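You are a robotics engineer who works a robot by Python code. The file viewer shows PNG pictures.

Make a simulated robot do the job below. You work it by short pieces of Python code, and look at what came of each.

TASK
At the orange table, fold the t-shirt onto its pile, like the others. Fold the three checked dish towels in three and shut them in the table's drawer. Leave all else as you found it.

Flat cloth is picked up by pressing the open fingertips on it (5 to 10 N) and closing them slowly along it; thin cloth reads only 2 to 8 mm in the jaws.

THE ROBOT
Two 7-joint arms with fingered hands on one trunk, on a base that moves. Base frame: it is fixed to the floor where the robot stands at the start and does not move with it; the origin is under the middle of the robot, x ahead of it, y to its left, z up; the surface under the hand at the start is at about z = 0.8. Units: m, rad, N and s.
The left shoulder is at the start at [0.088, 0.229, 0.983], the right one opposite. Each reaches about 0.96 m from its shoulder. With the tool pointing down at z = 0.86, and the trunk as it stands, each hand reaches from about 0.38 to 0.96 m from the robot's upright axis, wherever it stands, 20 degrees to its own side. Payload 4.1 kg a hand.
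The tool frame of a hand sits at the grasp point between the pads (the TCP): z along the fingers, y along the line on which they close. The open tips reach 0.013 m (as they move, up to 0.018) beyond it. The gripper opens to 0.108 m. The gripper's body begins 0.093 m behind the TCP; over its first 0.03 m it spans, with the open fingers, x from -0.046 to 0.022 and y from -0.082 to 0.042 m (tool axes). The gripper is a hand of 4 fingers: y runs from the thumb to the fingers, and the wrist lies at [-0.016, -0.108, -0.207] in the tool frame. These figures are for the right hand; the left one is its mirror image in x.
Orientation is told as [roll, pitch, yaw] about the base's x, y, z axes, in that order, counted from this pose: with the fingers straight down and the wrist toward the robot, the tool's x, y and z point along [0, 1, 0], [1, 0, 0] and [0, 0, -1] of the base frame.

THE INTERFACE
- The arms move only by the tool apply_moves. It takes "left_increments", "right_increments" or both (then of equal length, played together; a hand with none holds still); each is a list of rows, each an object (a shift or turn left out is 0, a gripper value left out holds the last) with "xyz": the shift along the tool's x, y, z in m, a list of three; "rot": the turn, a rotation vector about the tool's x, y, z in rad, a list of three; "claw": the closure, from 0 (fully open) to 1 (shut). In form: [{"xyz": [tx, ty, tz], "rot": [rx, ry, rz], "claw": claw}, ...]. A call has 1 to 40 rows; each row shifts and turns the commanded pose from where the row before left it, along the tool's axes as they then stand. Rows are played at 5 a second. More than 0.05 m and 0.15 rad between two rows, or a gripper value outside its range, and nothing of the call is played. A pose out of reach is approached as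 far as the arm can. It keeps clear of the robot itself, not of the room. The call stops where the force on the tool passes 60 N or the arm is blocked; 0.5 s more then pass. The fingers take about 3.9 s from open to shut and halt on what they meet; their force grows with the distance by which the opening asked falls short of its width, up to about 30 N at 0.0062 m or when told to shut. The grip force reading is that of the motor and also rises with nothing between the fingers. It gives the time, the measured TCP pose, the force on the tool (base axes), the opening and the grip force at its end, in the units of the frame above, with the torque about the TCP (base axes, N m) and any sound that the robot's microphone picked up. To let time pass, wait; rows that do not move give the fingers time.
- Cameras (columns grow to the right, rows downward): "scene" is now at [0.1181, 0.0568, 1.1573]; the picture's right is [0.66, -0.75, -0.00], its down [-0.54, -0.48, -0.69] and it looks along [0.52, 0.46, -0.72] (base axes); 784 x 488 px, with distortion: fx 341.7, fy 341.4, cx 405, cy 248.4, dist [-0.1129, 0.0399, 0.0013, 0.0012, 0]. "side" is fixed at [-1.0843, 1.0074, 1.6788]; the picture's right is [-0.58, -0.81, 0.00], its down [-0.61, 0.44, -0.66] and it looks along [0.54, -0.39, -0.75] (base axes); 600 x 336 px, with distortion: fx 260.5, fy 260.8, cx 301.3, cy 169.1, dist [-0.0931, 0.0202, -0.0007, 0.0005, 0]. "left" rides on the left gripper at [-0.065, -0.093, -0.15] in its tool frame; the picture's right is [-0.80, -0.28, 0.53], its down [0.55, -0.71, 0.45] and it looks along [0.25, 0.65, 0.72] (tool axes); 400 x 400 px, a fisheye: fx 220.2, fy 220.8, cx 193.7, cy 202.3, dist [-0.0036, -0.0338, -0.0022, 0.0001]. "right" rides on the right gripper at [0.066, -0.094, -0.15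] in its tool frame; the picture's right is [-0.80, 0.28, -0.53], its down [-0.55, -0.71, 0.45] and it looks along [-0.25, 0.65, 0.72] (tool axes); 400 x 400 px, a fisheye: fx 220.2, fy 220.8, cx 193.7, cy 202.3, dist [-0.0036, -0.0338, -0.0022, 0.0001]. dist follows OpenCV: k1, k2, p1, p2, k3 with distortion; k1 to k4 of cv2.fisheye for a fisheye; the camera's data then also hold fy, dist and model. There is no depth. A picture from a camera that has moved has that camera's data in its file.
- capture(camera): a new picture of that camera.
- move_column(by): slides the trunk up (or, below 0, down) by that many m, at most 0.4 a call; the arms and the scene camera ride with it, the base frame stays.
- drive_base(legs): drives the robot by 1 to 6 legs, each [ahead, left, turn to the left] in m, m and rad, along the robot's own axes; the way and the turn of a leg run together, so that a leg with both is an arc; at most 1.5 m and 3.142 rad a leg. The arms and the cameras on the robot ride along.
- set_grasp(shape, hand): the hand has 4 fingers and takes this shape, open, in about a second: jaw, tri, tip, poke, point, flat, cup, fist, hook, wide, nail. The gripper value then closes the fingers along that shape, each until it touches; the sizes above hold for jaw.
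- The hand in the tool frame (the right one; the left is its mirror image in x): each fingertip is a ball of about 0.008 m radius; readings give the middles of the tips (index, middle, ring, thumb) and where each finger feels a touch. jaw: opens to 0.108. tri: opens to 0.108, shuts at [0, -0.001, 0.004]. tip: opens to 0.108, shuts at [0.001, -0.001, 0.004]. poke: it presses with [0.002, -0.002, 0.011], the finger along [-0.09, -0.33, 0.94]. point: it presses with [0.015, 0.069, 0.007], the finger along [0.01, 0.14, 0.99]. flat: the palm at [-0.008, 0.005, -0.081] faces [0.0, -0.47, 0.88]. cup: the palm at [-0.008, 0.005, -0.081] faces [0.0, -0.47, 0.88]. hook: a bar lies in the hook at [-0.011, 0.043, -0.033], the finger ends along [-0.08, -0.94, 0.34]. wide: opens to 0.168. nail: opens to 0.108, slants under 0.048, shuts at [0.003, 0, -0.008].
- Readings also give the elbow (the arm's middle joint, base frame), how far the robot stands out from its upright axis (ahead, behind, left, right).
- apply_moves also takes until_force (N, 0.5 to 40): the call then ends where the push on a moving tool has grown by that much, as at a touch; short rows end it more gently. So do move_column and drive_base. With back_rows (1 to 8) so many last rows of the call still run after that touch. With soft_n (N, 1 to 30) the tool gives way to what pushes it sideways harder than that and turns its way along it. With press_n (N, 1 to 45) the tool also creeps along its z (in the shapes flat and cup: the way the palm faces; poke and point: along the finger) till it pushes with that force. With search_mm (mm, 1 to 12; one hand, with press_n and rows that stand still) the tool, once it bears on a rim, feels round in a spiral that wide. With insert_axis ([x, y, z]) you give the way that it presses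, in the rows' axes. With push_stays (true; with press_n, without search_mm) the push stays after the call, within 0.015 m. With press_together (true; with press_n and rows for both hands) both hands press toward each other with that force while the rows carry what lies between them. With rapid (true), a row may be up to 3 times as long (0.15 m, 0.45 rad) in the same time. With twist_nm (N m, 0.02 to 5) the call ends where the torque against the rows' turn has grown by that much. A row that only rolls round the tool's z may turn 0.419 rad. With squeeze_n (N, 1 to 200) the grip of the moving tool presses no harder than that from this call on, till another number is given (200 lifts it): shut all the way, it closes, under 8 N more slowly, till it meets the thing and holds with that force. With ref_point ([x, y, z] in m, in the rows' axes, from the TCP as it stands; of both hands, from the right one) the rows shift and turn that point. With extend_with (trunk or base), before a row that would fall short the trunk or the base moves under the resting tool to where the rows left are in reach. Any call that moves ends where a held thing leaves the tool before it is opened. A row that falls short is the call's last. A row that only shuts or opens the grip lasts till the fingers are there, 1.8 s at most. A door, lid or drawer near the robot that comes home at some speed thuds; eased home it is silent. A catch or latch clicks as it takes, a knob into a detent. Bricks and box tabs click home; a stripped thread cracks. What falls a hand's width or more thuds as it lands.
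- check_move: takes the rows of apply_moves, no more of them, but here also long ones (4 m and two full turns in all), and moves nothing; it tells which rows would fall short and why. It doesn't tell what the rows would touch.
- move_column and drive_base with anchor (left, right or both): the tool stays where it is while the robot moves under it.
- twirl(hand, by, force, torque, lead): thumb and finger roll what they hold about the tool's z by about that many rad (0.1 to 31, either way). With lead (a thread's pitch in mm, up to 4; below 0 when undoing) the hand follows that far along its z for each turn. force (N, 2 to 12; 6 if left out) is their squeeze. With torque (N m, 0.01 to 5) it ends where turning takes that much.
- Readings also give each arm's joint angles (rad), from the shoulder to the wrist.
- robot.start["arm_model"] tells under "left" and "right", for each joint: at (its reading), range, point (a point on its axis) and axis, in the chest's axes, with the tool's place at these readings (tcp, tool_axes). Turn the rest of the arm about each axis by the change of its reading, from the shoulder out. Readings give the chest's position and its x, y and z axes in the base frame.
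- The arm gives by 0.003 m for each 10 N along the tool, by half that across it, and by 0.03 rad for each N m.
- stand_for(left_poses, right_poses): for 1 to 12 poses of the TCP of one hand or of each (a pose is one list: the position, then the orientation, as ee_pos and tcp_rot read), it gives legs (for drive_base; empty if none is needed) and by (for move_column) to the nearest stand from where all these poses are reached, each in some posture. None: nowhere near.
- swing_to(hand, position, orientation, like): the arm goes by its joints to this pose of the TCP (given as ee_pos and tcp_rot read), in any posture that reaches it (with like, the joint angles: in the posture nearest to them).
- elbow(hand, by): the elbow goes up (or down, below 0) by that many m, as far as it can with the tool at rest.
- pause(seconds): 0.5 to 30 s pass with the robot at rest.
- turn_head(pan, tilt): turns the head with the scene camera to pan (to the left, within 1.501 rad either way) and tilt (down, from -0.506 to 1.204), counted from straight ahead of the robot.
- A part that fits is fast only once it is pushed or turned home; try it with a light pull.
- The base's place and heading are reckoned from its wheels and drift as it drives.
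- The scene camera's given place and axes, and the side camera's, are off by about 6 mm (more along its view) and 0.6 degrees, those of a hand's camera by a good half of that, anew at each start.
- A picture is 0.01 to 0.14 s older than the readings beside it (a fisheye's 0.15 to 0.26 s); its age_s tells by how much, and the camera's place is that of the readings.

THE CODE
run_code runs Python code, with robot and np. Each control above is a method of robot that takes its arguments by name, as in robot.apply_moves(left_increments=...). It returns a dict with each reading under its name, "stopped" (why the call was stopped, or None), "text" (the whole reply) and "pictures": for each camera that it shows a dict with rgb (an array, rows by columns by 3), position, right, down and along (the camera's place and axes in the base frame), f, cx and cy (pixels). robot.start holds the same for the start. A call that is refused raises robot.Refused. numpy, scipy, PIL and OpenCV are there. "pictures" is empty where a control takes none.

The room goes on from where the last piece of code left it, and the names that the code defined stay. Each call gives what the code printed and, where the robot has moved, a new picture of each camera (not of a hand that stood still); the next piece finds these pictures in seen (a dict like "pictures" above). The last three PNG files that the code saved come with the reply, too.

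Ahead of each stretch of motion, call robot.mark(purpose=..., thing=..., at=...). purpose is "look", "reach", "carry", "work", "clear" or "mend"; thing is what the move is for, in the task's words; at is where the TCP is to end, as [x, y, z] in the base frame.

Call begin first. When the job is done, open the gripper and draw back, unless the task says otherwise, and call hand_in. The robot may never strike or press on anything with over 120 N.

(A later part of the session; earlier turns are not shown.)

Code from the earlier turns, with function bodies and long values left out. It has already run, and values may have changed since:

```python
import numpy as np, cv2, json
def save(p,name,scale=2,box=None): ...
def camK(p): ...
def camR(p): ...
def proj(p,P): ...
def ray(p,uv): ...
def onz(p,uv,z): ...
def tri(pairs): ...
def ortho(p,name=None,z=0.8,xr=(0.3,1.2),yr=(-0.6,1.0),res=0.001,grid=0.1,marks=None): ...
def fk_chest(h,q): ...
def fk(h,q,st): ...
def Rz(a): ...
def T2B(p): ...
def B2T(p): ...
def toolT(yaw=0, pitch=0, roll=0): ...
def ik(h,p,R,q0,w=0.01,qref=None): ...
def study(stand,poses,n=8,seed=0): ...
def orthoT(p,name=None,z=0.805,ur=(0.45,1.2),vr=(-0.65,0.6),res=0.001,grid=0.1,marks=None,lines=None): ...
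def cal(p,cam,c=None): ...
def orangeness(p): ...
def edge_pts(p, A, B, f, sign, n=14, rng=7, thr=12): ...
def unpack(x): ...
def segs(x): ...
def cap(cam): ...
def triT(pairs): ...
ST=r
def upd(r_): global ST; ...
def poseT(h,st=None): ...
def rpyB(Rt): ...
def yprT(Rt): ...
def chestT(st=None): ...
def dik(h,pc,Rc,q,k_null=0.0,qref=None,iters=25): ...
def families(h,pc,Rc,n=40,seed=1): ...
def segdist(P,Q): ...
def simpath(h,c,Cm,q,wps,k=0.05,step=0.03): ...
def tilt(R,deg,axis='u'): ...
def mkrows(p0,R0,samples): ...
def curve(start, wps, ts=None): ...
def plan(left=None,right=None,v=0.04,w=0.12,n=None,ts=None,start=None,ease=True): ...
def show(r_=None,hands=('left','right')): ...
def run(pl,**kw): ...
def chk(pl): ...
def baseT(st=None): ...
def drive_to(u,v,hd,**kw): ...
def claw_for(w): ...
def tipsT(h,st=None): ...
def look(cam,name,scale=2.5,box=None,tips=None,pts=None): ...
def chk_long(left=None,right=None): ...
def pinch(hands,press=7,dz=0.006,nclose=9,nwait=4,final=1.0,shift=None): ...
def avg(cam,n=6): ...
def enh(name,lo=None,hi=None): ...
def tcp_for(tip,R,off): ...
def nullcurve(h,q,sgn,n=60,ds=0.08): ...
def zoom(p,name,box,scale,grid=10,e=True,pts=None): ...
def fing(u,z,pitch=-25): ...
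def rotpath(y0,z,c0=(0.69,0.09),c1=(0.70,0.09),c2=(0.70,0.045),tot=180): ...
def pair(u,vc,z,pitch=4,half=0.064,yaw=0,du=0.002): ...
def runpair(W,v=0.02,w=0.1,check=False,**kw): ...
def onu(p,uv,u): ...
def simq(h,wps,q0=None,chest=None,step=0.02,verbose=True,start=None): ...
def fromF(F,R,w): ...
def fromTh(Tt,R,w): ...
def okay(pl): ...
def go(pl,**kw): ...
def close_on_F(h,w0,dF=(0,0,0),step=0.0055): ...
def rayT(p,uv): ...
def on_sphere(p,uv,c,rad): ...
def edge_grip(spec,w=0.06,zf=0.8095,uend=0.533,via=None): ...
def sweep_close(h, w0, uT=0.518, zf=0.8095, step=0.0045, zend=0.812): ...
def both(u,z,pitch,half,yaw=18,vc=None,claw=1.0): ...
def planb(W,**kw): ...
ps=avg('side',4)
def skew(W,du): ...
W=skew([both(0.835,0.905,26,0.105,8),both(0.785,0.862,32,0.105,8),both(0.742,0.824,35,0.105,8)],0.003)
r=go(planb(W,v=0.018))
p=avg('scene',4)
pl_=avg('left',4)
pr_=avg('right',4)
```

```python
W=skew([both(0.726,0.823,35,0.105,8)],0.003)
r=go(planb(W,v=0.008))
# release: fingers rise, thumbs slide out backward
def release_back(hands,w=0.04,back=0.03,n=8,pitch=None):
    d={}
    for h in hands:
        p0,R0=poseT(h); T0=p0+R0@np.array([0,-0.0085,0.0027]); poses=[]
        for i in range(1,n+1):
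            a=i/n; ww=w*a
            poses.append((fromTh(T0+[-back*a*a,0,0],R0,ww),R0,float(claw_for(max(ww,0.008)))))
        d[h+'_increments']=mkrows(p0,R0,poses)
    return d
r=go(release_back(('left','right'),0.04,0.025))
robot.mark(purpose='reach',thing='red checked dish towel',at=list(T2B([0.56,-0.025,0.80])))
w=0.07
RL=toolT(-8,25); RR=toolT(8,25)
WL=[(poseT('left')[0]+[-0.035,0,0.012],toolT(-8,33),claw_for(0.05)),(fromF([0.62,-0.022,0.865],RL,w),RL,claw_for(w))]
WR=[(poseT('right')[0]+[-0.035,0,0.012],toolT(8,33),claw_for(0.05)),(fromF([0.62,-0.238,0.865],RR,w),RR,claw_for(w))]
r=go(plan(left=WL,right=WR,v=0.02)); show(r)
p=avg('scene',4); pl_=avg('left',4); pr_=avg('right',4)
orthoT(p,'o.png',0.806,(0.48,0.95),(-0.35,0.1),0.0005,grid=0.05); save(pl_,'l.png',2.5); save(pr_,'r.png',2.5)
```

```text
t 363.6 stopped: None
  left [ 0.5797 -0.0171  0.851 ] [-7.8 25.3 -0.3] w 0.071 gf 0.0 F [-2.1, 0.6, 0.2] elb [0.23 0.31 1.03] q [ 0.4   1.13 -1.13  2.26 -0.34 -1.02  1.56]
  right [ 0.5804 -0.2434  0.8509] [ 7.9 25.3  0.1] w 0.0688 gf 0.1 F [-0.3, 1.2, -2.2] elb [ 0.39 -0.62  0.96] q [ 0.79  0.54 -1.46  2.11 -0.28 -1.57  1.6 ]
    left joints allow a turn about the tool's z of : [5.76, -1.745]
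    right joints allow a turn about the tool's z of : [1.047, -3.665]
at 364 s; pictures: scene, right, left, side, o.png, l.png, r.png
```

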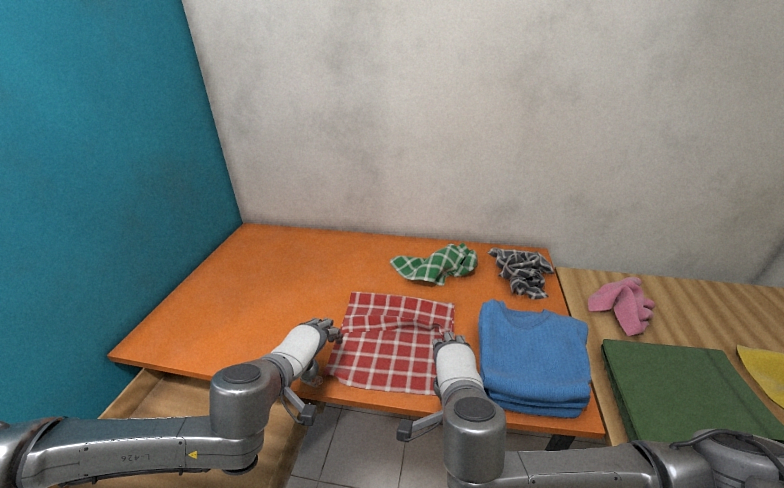

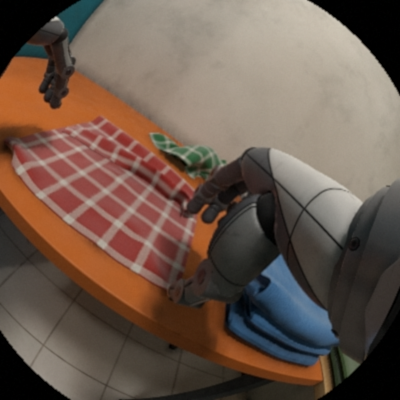

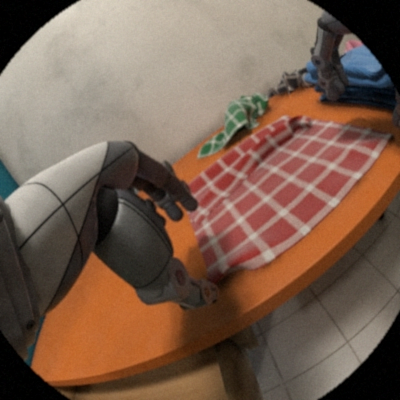

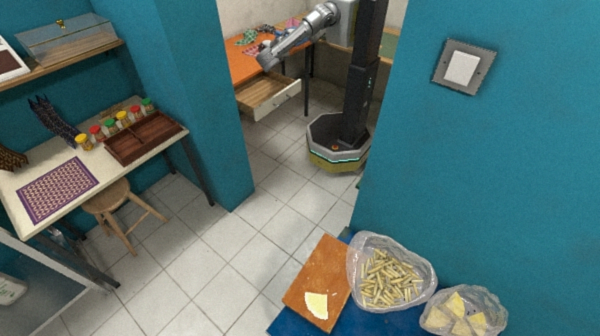

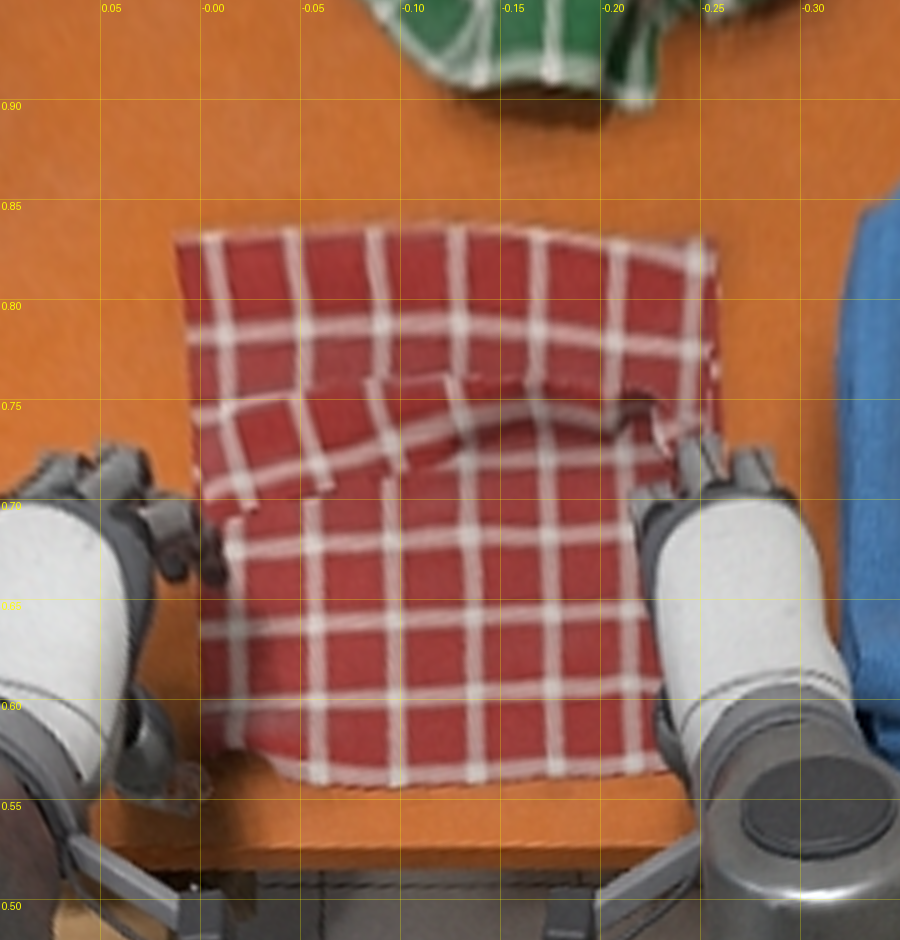

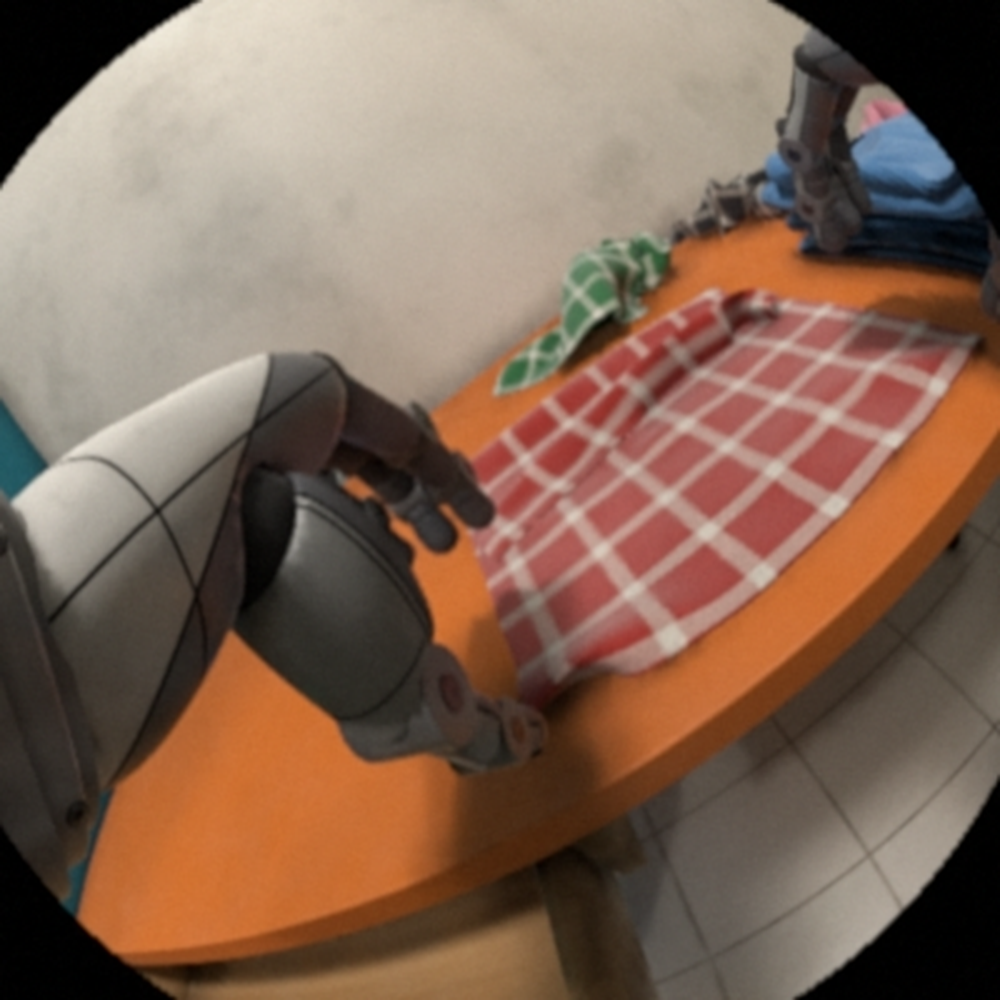

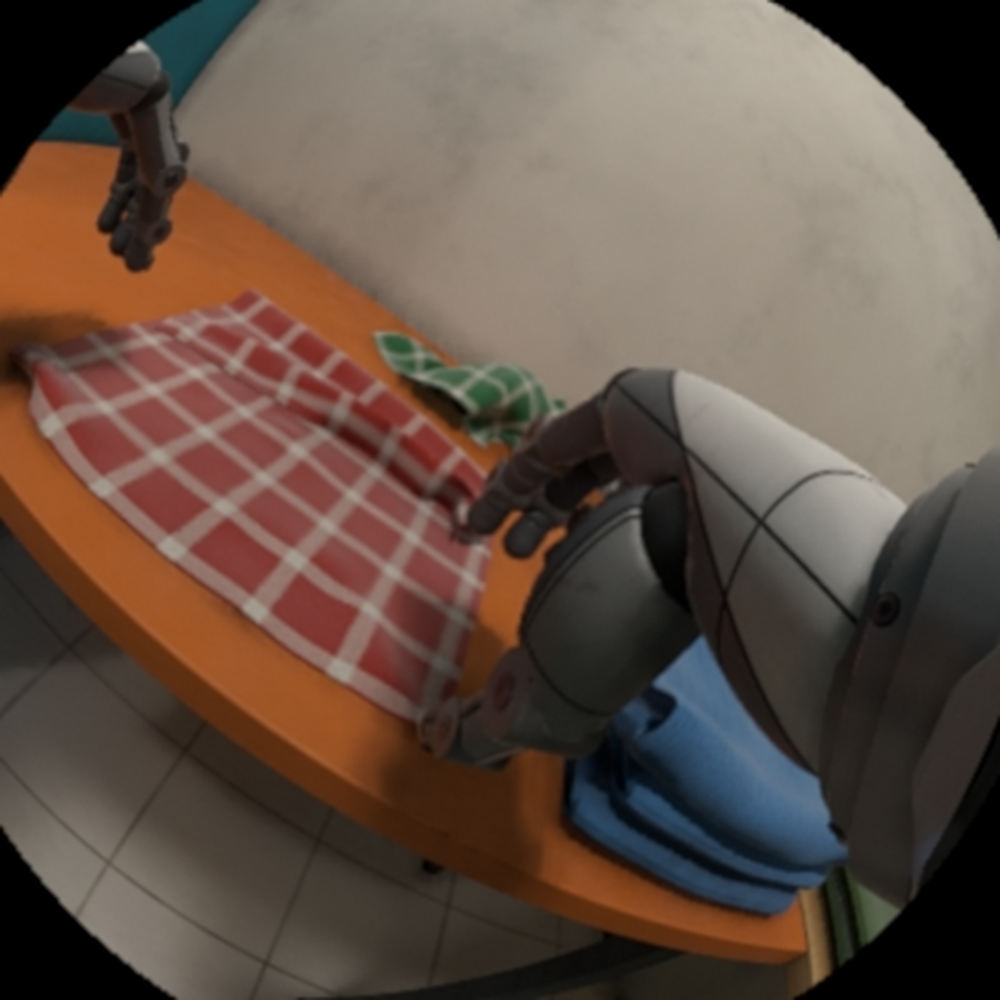

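```python
p=avg('scene',8); pl_=avg('left',8); pr_=avg('right',8)
zoom(pl_,'l.png',(185,105,335,235),7); zoom(pr_,'r.png',(60,110,210,230),7); zoom(p,'s.png',(335,285,465,350),8)
```

```text
at 364 s; pictures: l.png, r.png, s.png
```

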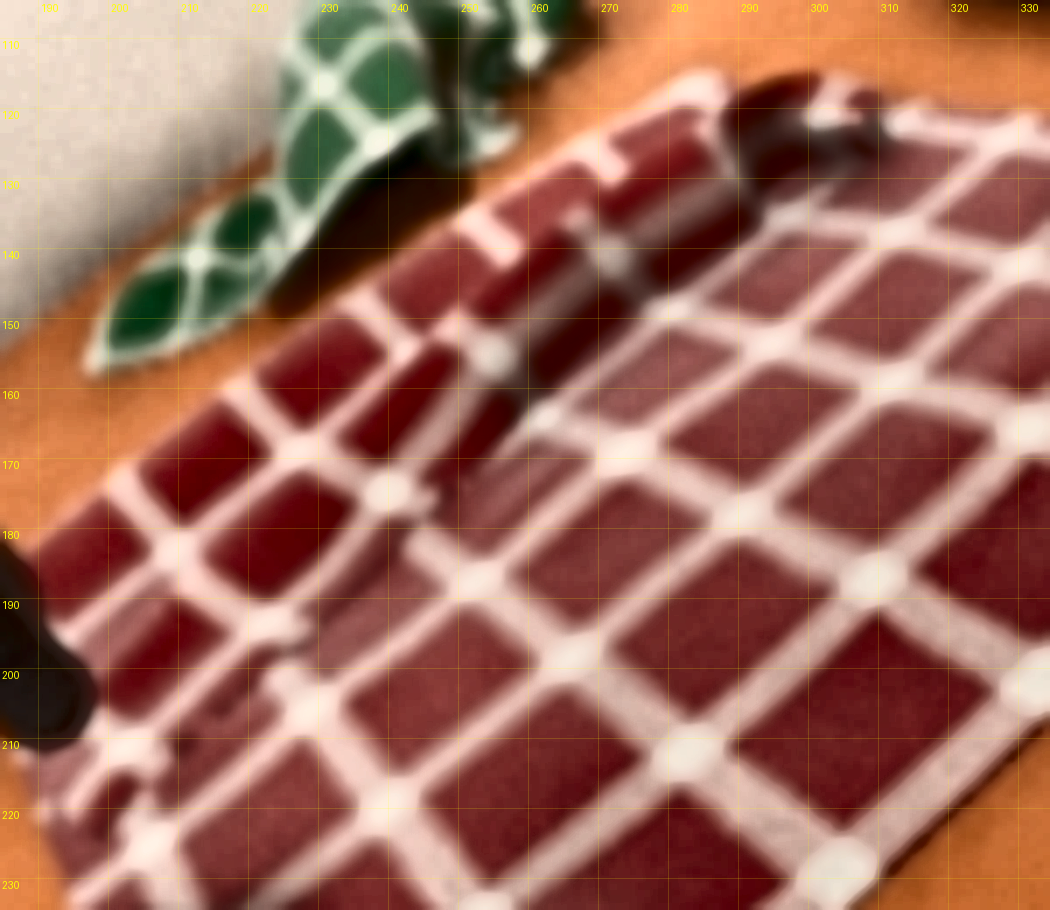

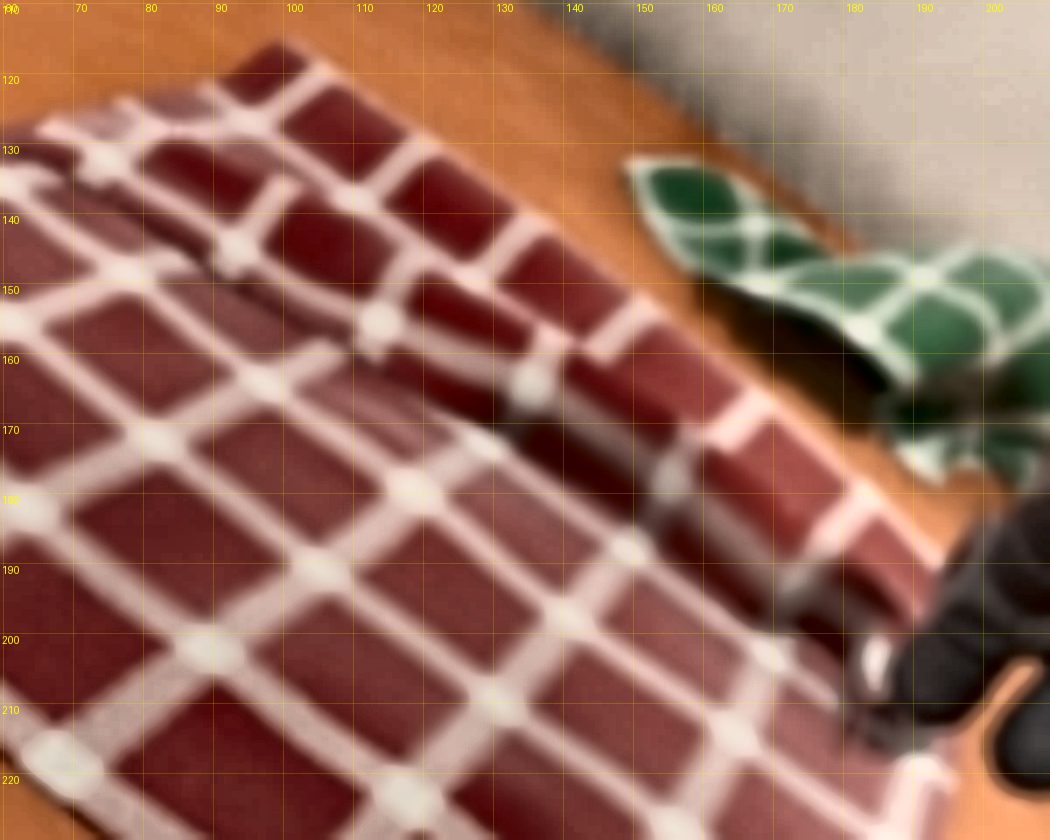

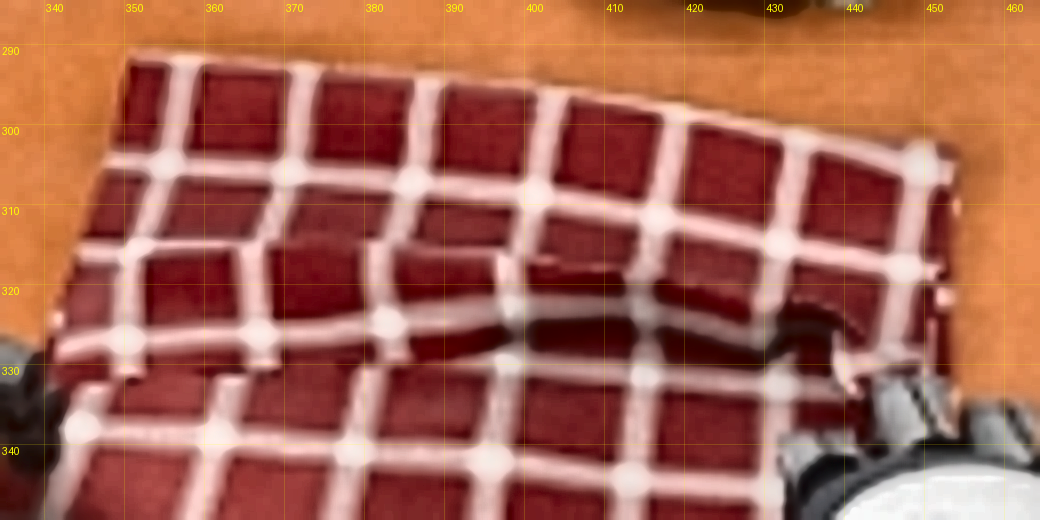

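```python
for nm,a,b,c in [('j2i10',(382.5,325),(240,175),(114,156)),('j3i10',(398.5,323),(255,155),(136,164)),('j4i10',(414.5,323),(271,141),(155,179)),('j4top',(414.5,318),(267,136),(158,172)),('j5i10',(430,328),(289,130),(172,194)),('j4i4',(415,331),(280,149),(149,188)),('corner',(439.5,330),(302,120),(184,204))]:
    print(nm,triT([(p,a),(pl_,b),(pr_,c)]))
```

```text
j2i10 (array([ 0.7236, -0.0966,  0.8099]), array([0.0016, 0.0013, 0.0013]))
j3i10 (array([ 0.7269, -0.1336,  0.8198]), array([0.0011, 0.0009, 0.0007]))
j4i10 (array([ 0.7348, -0.1704,  0.8174]), array([0.0014, 0.0016, 0.0022]))
j4top (array([ 0.7394, -0.1691,  0.8276]), array([0.0021, 0.0022, 0.0024]))
j5i10 (array([ 0.7274, -0.2061,  0.8166]), array([0.0006, 0.0014, 0.0011]))
j4i4 (array([ 0.7229, -0.1726,  0.8036]), array([0.0009, 0.001 , 0.0015]))
corner (array([ 0.7179, -0.2295,  0.8211]), array([0.0018, 0.0017, 0.0025]))
at 364 s; pictures: none, as the robot has not moved
```

```python
RR=toolT(5,2); w=0.04
robot.mark(purpose='mend',thing='red checked dish towel',at=list(T2B([0.745,-0.172,0.821])))
W=[([0.70,-0.19,0.865],toolT(6,10),claw_for(0.05)),([0.744,-0.172,0.845],RR,claw_for(w)),([0.745,-0.172,0.8215],RR,claw_for(w))]
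pl=plan(right=W,v=0.025)
pl['right_increments']+=[{'claw':float(claw_for(w*(1-i/8)))} for i in range(1,8)]+[{'claw':1.0},{'xyz':[0,0,0]}]
r=go(pl); show(r,('right',))
if r['right_grip_force']>25:
    r=go(plan(right=[([0.742,-0.173,0.842],RR,1.0),([0.722,-0.174,0.850],toolT(5,-8),1.0)],v=0.012))
pl_=avg('left',4); zoom(pl_,'l.png',(185,60,345,235),6); look('right','r.png',2.5)
```

```text
t 369.9 stopped: None
  right [ 0.7445 -0.1726  0.8206] [ 5.2  1.8 -0.4] w 0.0042 gf 30.2 F [0.0, 1.3, 0.3] elb [ 0.46 -0.5   1.03] q [ 1.07  0.27 -1.24  1.41  0.43 -1.3   1.33]
    left_mean force : [-3.3, 0.63, 0.46]
    right_mean force : [0.01, 1.27, 0.24]
    right joints allow a turn about the tool's z of : [1.222, -1.745]
at 371 s; pictures: scene, right, side, l.png, r.png
```

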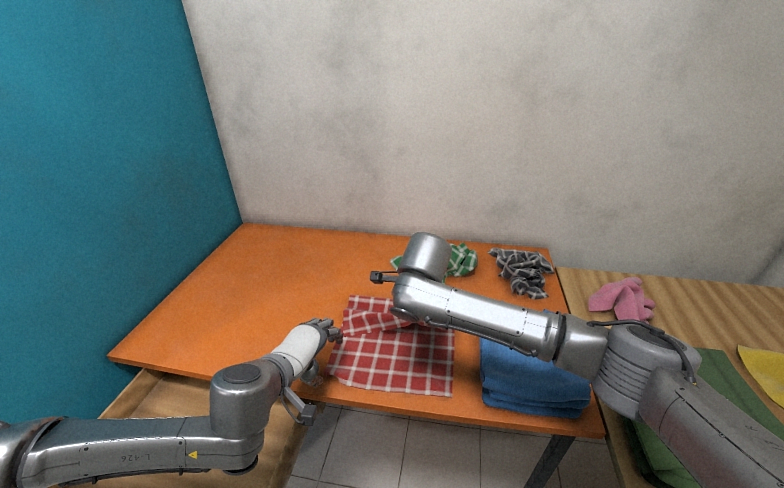

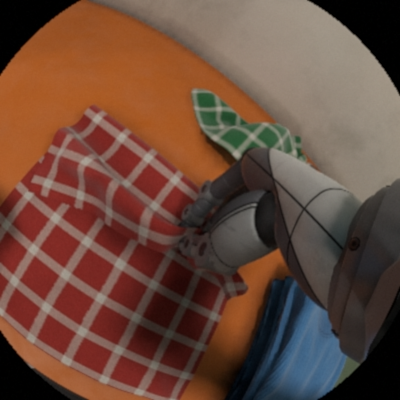

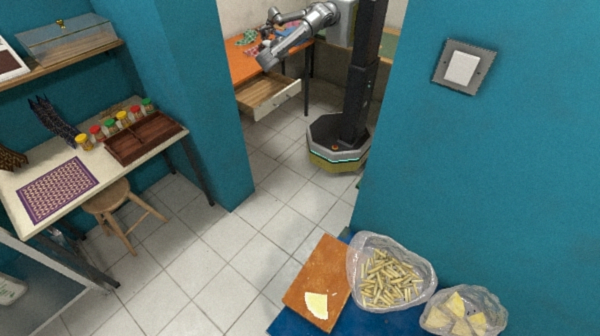

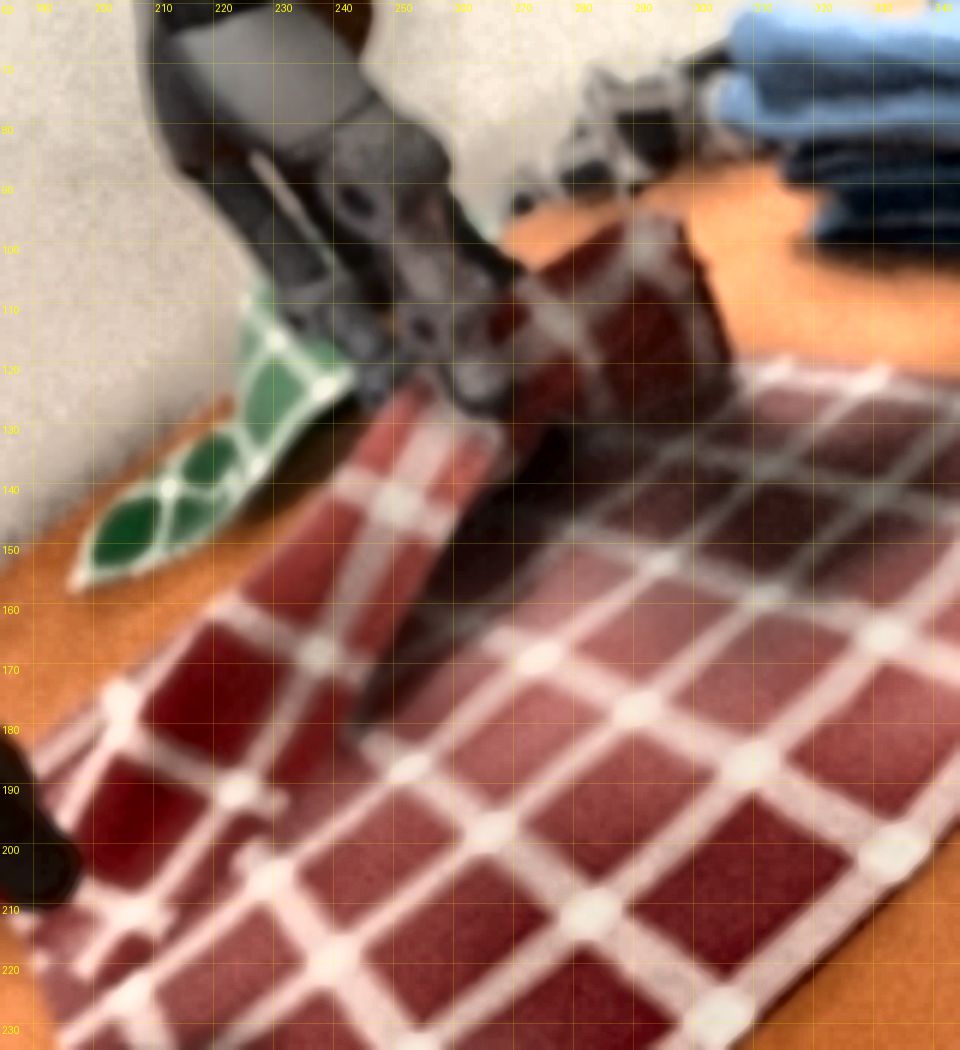

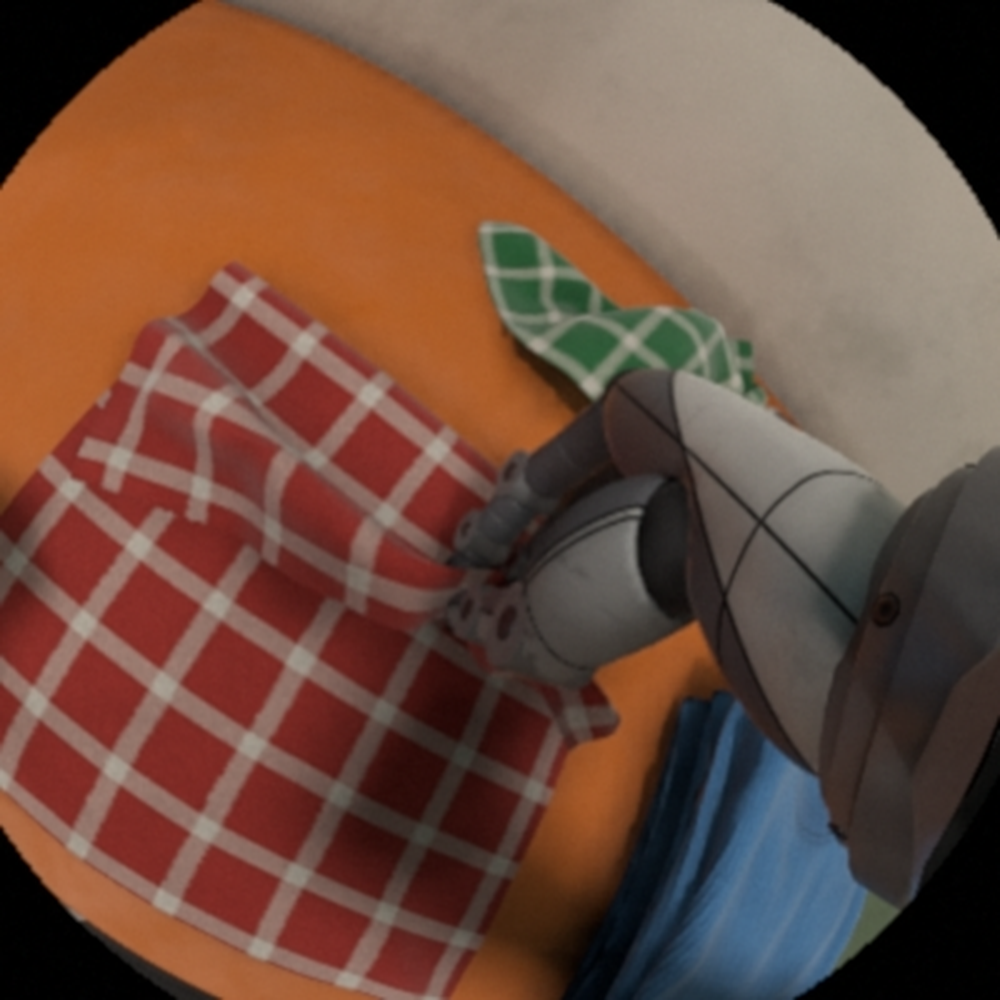

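```python
RR=toolT(5,-10)
W=[([0.712,-0.172,0.849],RR,1.0),([0.724,-0.171,0.832],RR,1.0),([0.736,-0.171,0.823],RR,1.0)]
pl=plan(right=W,v=0.010)
r=go(pl)
p0,R0=poseT('right'); n=10; poses=[]
F0=p0+R0@np.array([0,0.0075,0.004])
for i in range(1,n+1):
    a=i/n; ww=0.05*a
    poses.append((fromF([F0[0]+0.055*a,F0[1],F0[2]+(0.8155-F0[2])*min(1,a*2.5)],R0,ww),R0,float(claw_for(max(ww,0.008)))))
poses.append((poses[-1][0]+[0.002,0,0.015],R0,poses[-1][2]))
r=go({'right_increments':mkrows(p0,R0,poses)})
robot.mark(purpose='reach',thing='red checked dish towel',at=list(T2B([0.56,-0.24,0.80])))
RR=toolT(8,25); w=0.07
r=go(plan(right=[([0.74,-0.185,0.87],toolT(6,0),claw_for(0.055)),(fromF([0.62,-0.238,0.868],RR,w),RR,claw_for(w))],v=0.03))
p=avg('scene',4); pl_=avg('left',4); pr_=avg('right',4)
orthoT(p,'o.png',0.806,(0.48,0.95),(-0.35,0.1),0.0005,grid=0.05); zoom(pl_,'l.png',(185,90,345,235),6); zoom(pr_,'r.png',(50,100,220,240),6)
```

```text
at 379 s; pictures: scene, right, side, o.png, l.png, r.png
```

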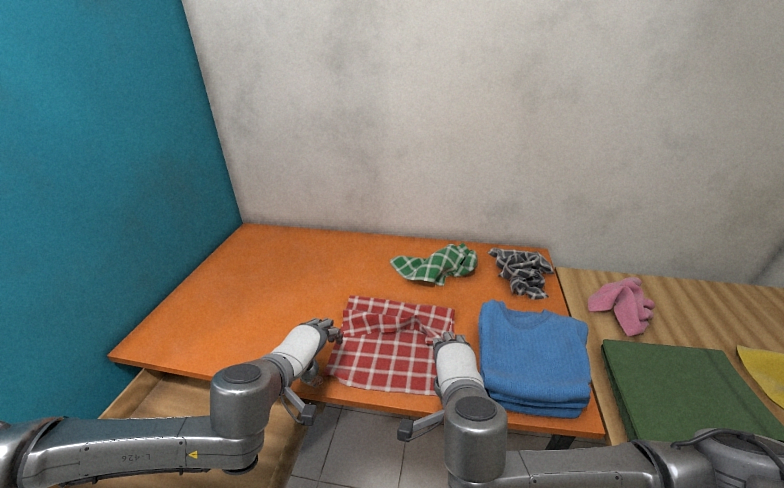

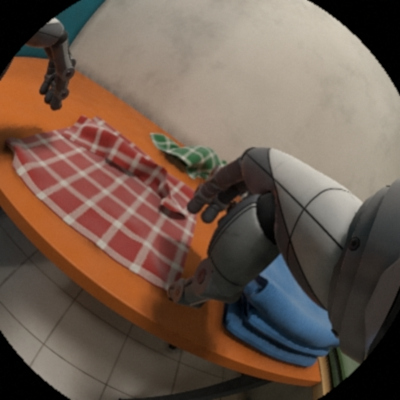

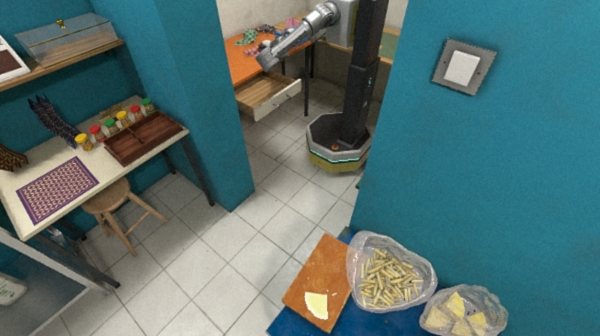

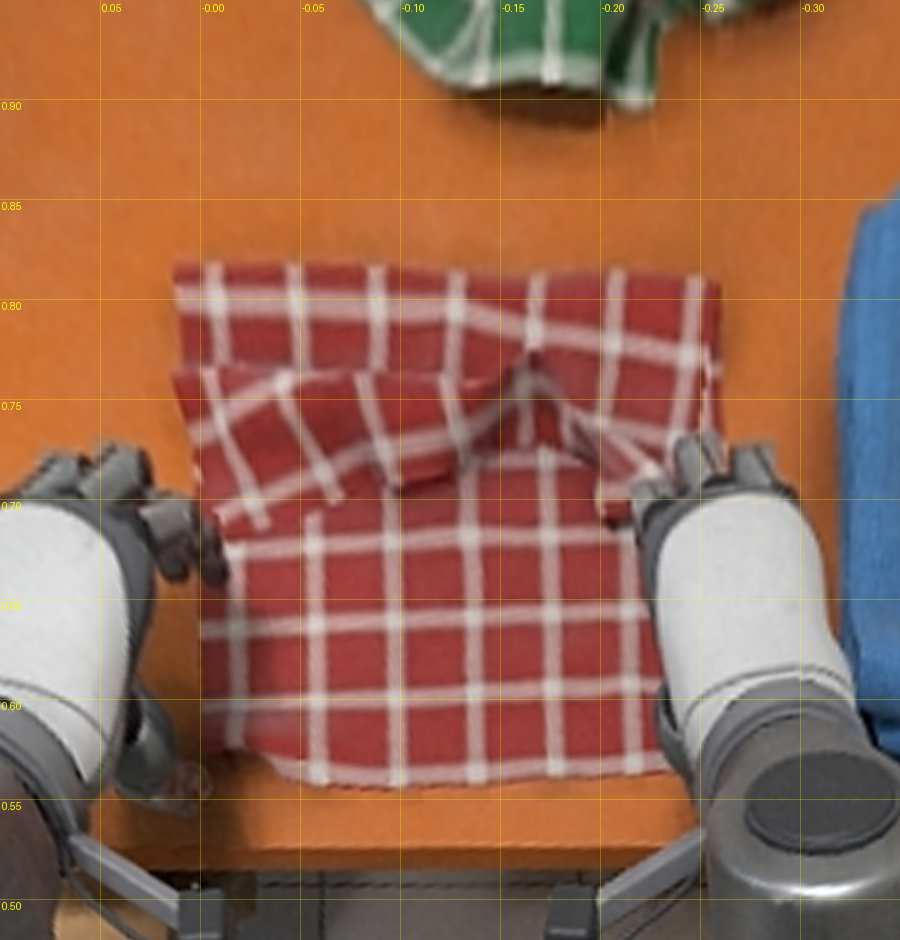

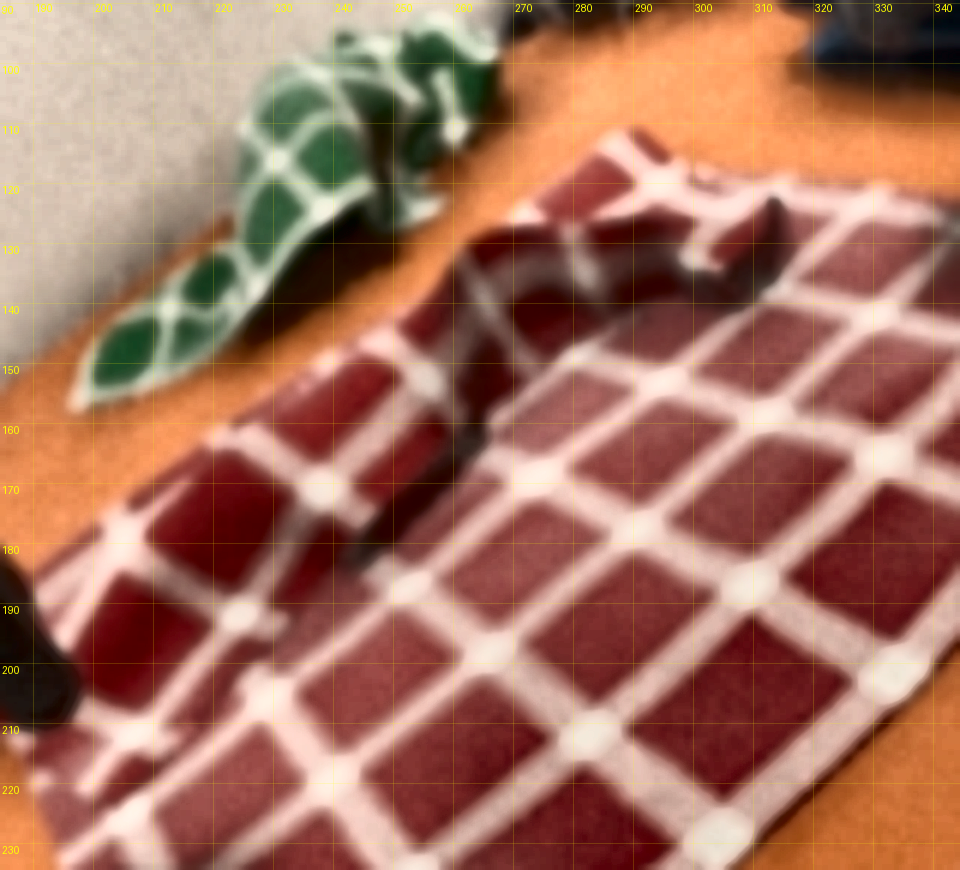

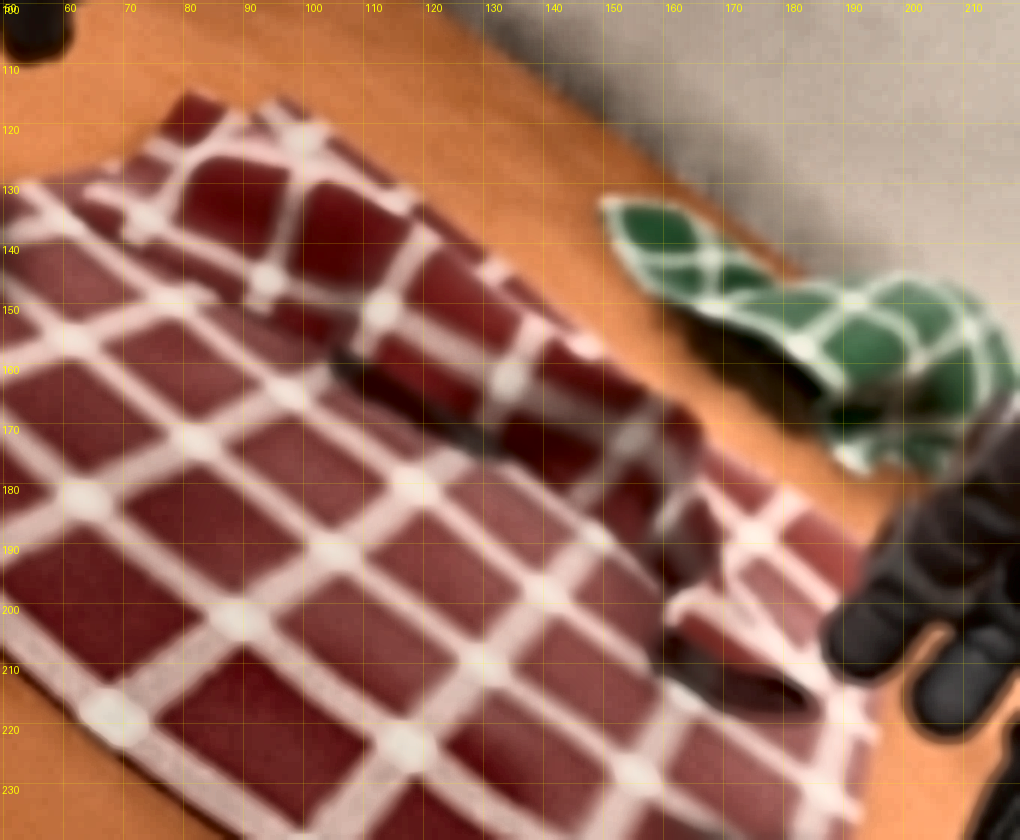

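```python
def sweep_grip(spec,zf=0.8095,uT=0.518,pitch=25,via=None):
    d={}; ws={}
    for h,(F,yaw) in spec.items():
        R=toolT(yaw,pitch); w=(F[0]-uT)/R[0,1]-0.016; ws[h]=w
        d[h]=((via or {}).get(h) or [])+[(fromF([F[0]-0.003,F[1],zf+0.02],R,w),R,claw_for(w)),(fromF([F[0],F[1],zf],R,w),R,claw_for(w))]
    r=go(plan(**d,v=0.016))
    for h in spec: print(h,'F',np.round(tipsT(h)[:2].mean(0),4),'T',np.round(tipsT(h)[3],4),'w',ST[h+'_grip_width'],round(ws[h],4))
    n=int(np.ceil(max(ws.values())/0.0048))
    return go({h+'_increments':sweep_close(h,ws[h],step=ws[h]/n+1e-9) for h in spec})
robot.mark(purpose='mend',thing='red checked dish towel',at=list(T2B([0.522,-0.024,0.812])))
RL=toolT(-4,25); RR=toolT(4,25)
via={'left':[(fromF([0.590,-0.024,0.855],RL,0.07),RL,claw_for(0.07))],'right':[(fromF([0.590,-0.240,0.855],RR,0.07),RR,claw_for(0.07))]}
r=sweep_grip({'left':((0.596,-0.025),-4),'right':((0.596,-0.240),4)},via=via); show(r)
if min(r['left_grip_force'],r['right_grip_force'])>25:
    VC=-0.1325
    r=go(planb([both(0.53,0.865,22,0.104,5)],v=0.025)); show(r)
look('left','l.png',2.5); look('right','r.png',2.5)
```

```text
left F [ 0.5953 -0.0243  0.8105] T [ 0.5189 -0.0132  0.7753] w 0.0716 0.0703
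right F [ 0.5953 -0.2397  0.8094] T [ 0.5184 -0.2507  0.7747] w 0.07 0.0703
t 384.5 stopped: None
  left [ 0.5242 -0.024   0.8141] [-4.4 25.1  0.5] w 0.0 gf 30.5 F [-10.0, 0.7, -1.3] elb [0.2  0.31 1.  ] q [ 0.28  1.07 -1.19  2.29 -0.52 -1.15  1.6 ]
  right [ 0.5236 -0.2411  0.8127] [ 4.2 24.9 -0. ] w 0.0 gf 30.0 F [-0.3, 2.3, -1.2] elb [ 0.36 -0.6   0.92] q [ 0.69  0.46 -1.56  2.1  -0.42 -1.7   1.65]
    left_mean force : [-1.75, 0.68, 1.22]
    right_mean force : [0.04, 2.05, 0.71]
    left joints allow a turn about the tool's z of : [5.934, -1.047]
    right joints allow a turn about the tool's z of : [1.047, -3.491]
t 385.6 stopped: None
  left [ 0.5293 -0.0283  0.8636] [-4.9 21.9 -0.3] w 0.0 gf 30.2 F [-2.3, 0.2, -2.0] elb [0.22 0.31 1.03] q [ 0.38  1.12 -1.16  2.43 -0.31 -1.23  1.52]
  right [ 0.5302 -0.2362  0.8649] [ 4.8 21.7  0.1] w 0.0 gf 12.6 F [-0.1, 0.7, -1.2] elb [ 0.39 -0.59  0.94] q [ 0.76  0.45 -1.46  2.22 -0.27 -1.8   1.56]
    left joints allow a turn about the tool's z of : [5.934, -0.873]
    right joints allow a turn about the tool's z of : [0.873, -2.443]
at 386 s; pictures: scene, right, left, side, l.png, r.png
```

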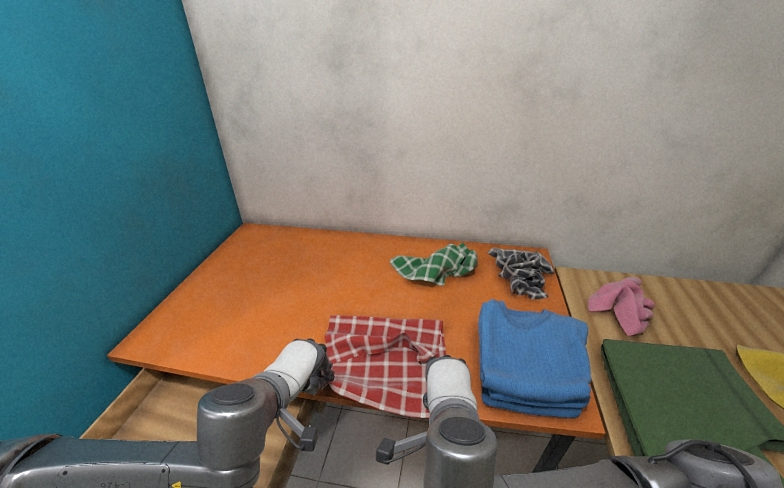

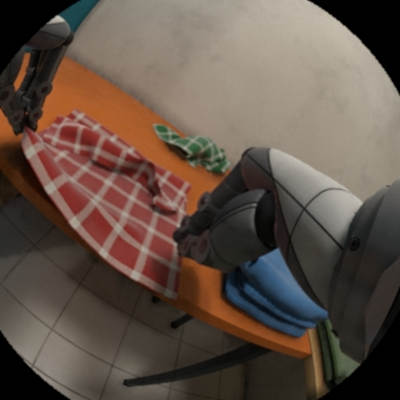

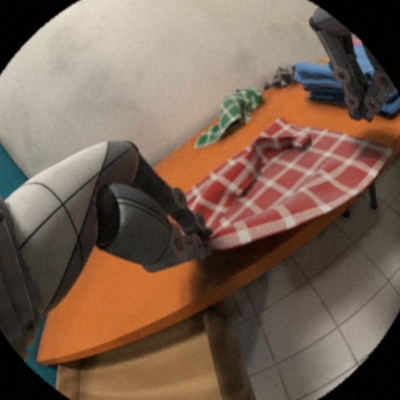

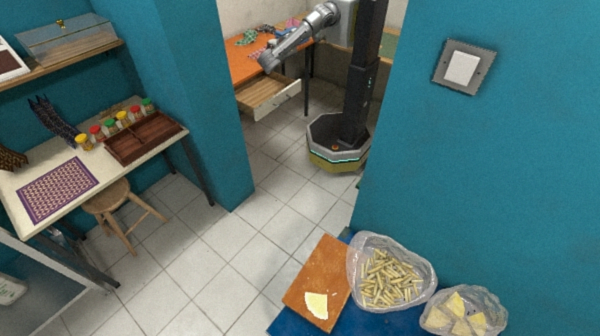

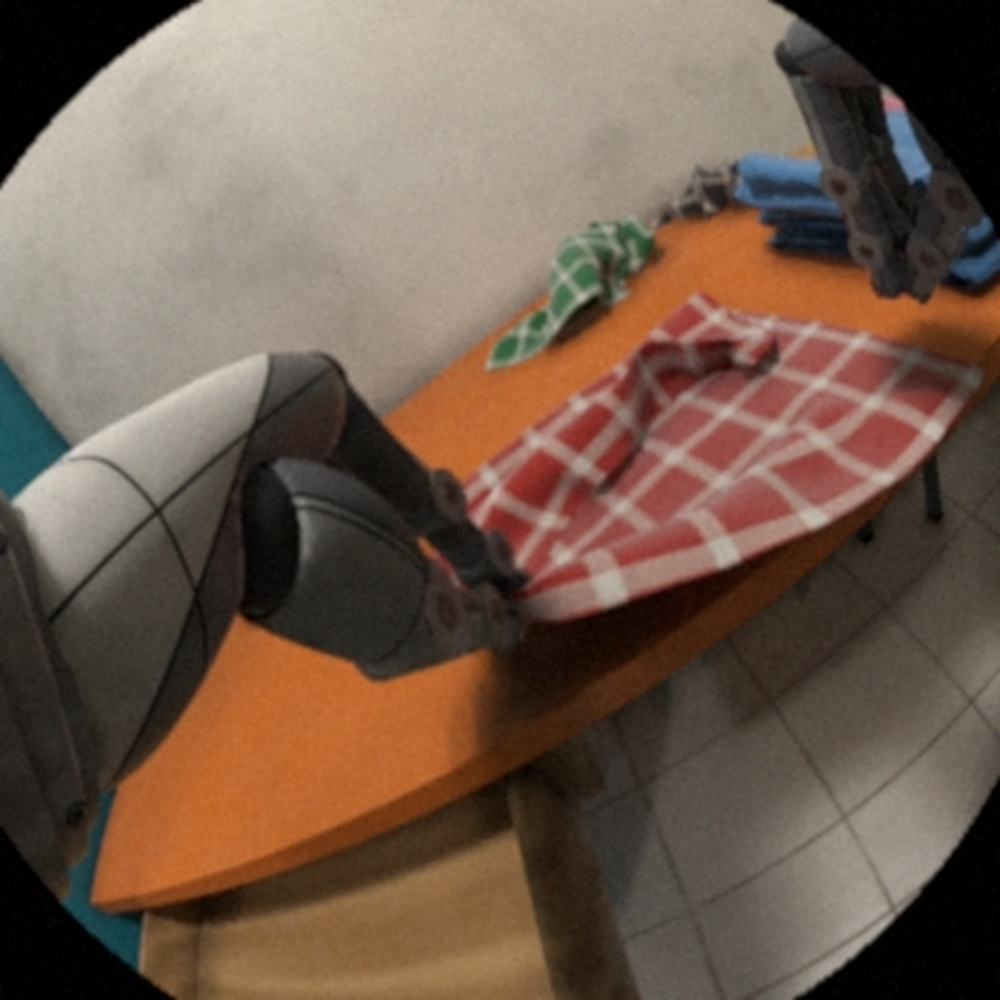

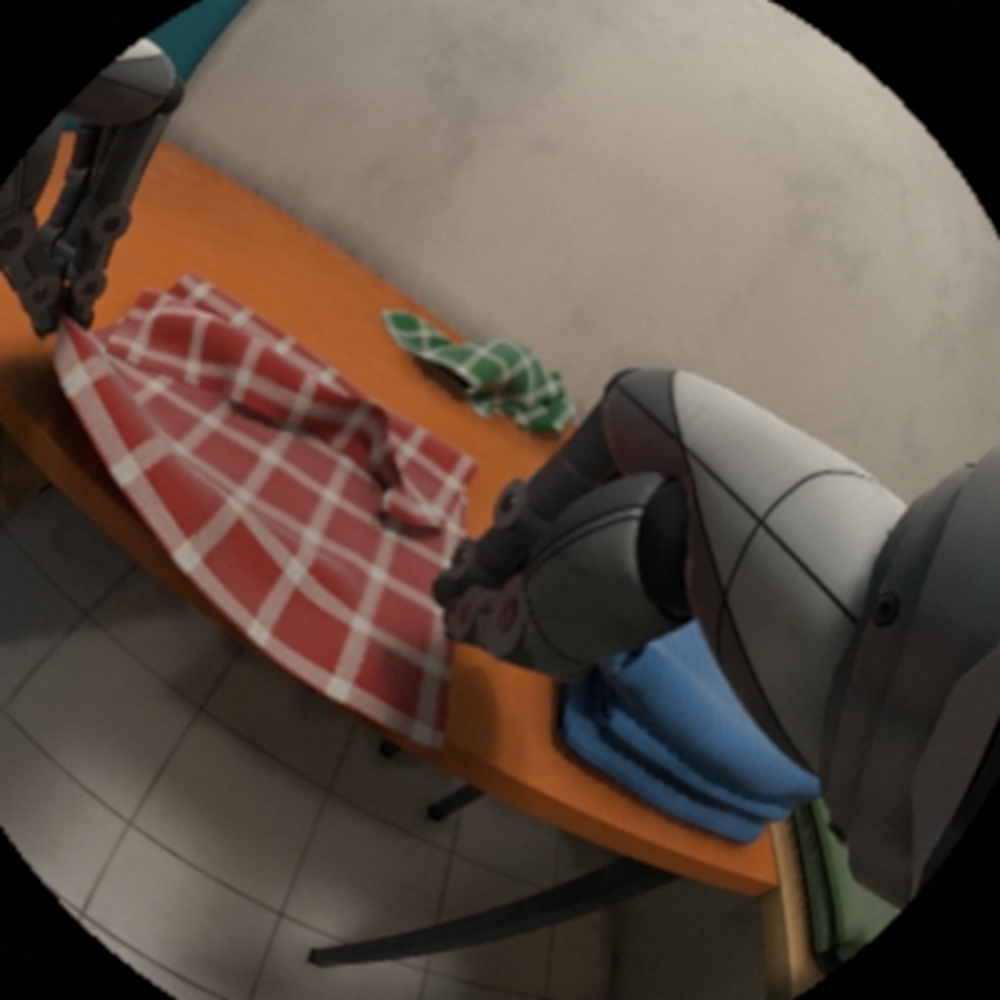

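```python
pr_=avg('right',6); pl_=avg('left',6)
print(triT([(pr_,(176.5,297.5)),(pl_,(392,149))]), B2T(onz(pr_,(176.5,297.5),0.803)[0]))
orthoT(pr_,'o.png',0.804,(0.48,0.66),(-0.32,-0.10),0.0003,grid=0.02)
```

```text
(array([ 0.521 , -0.2633,  0.8044]), array([0.0004, 0.0004])) [ 0.5228 -0.2641  0.803 ]
at 386 s; pictures: o.png
```

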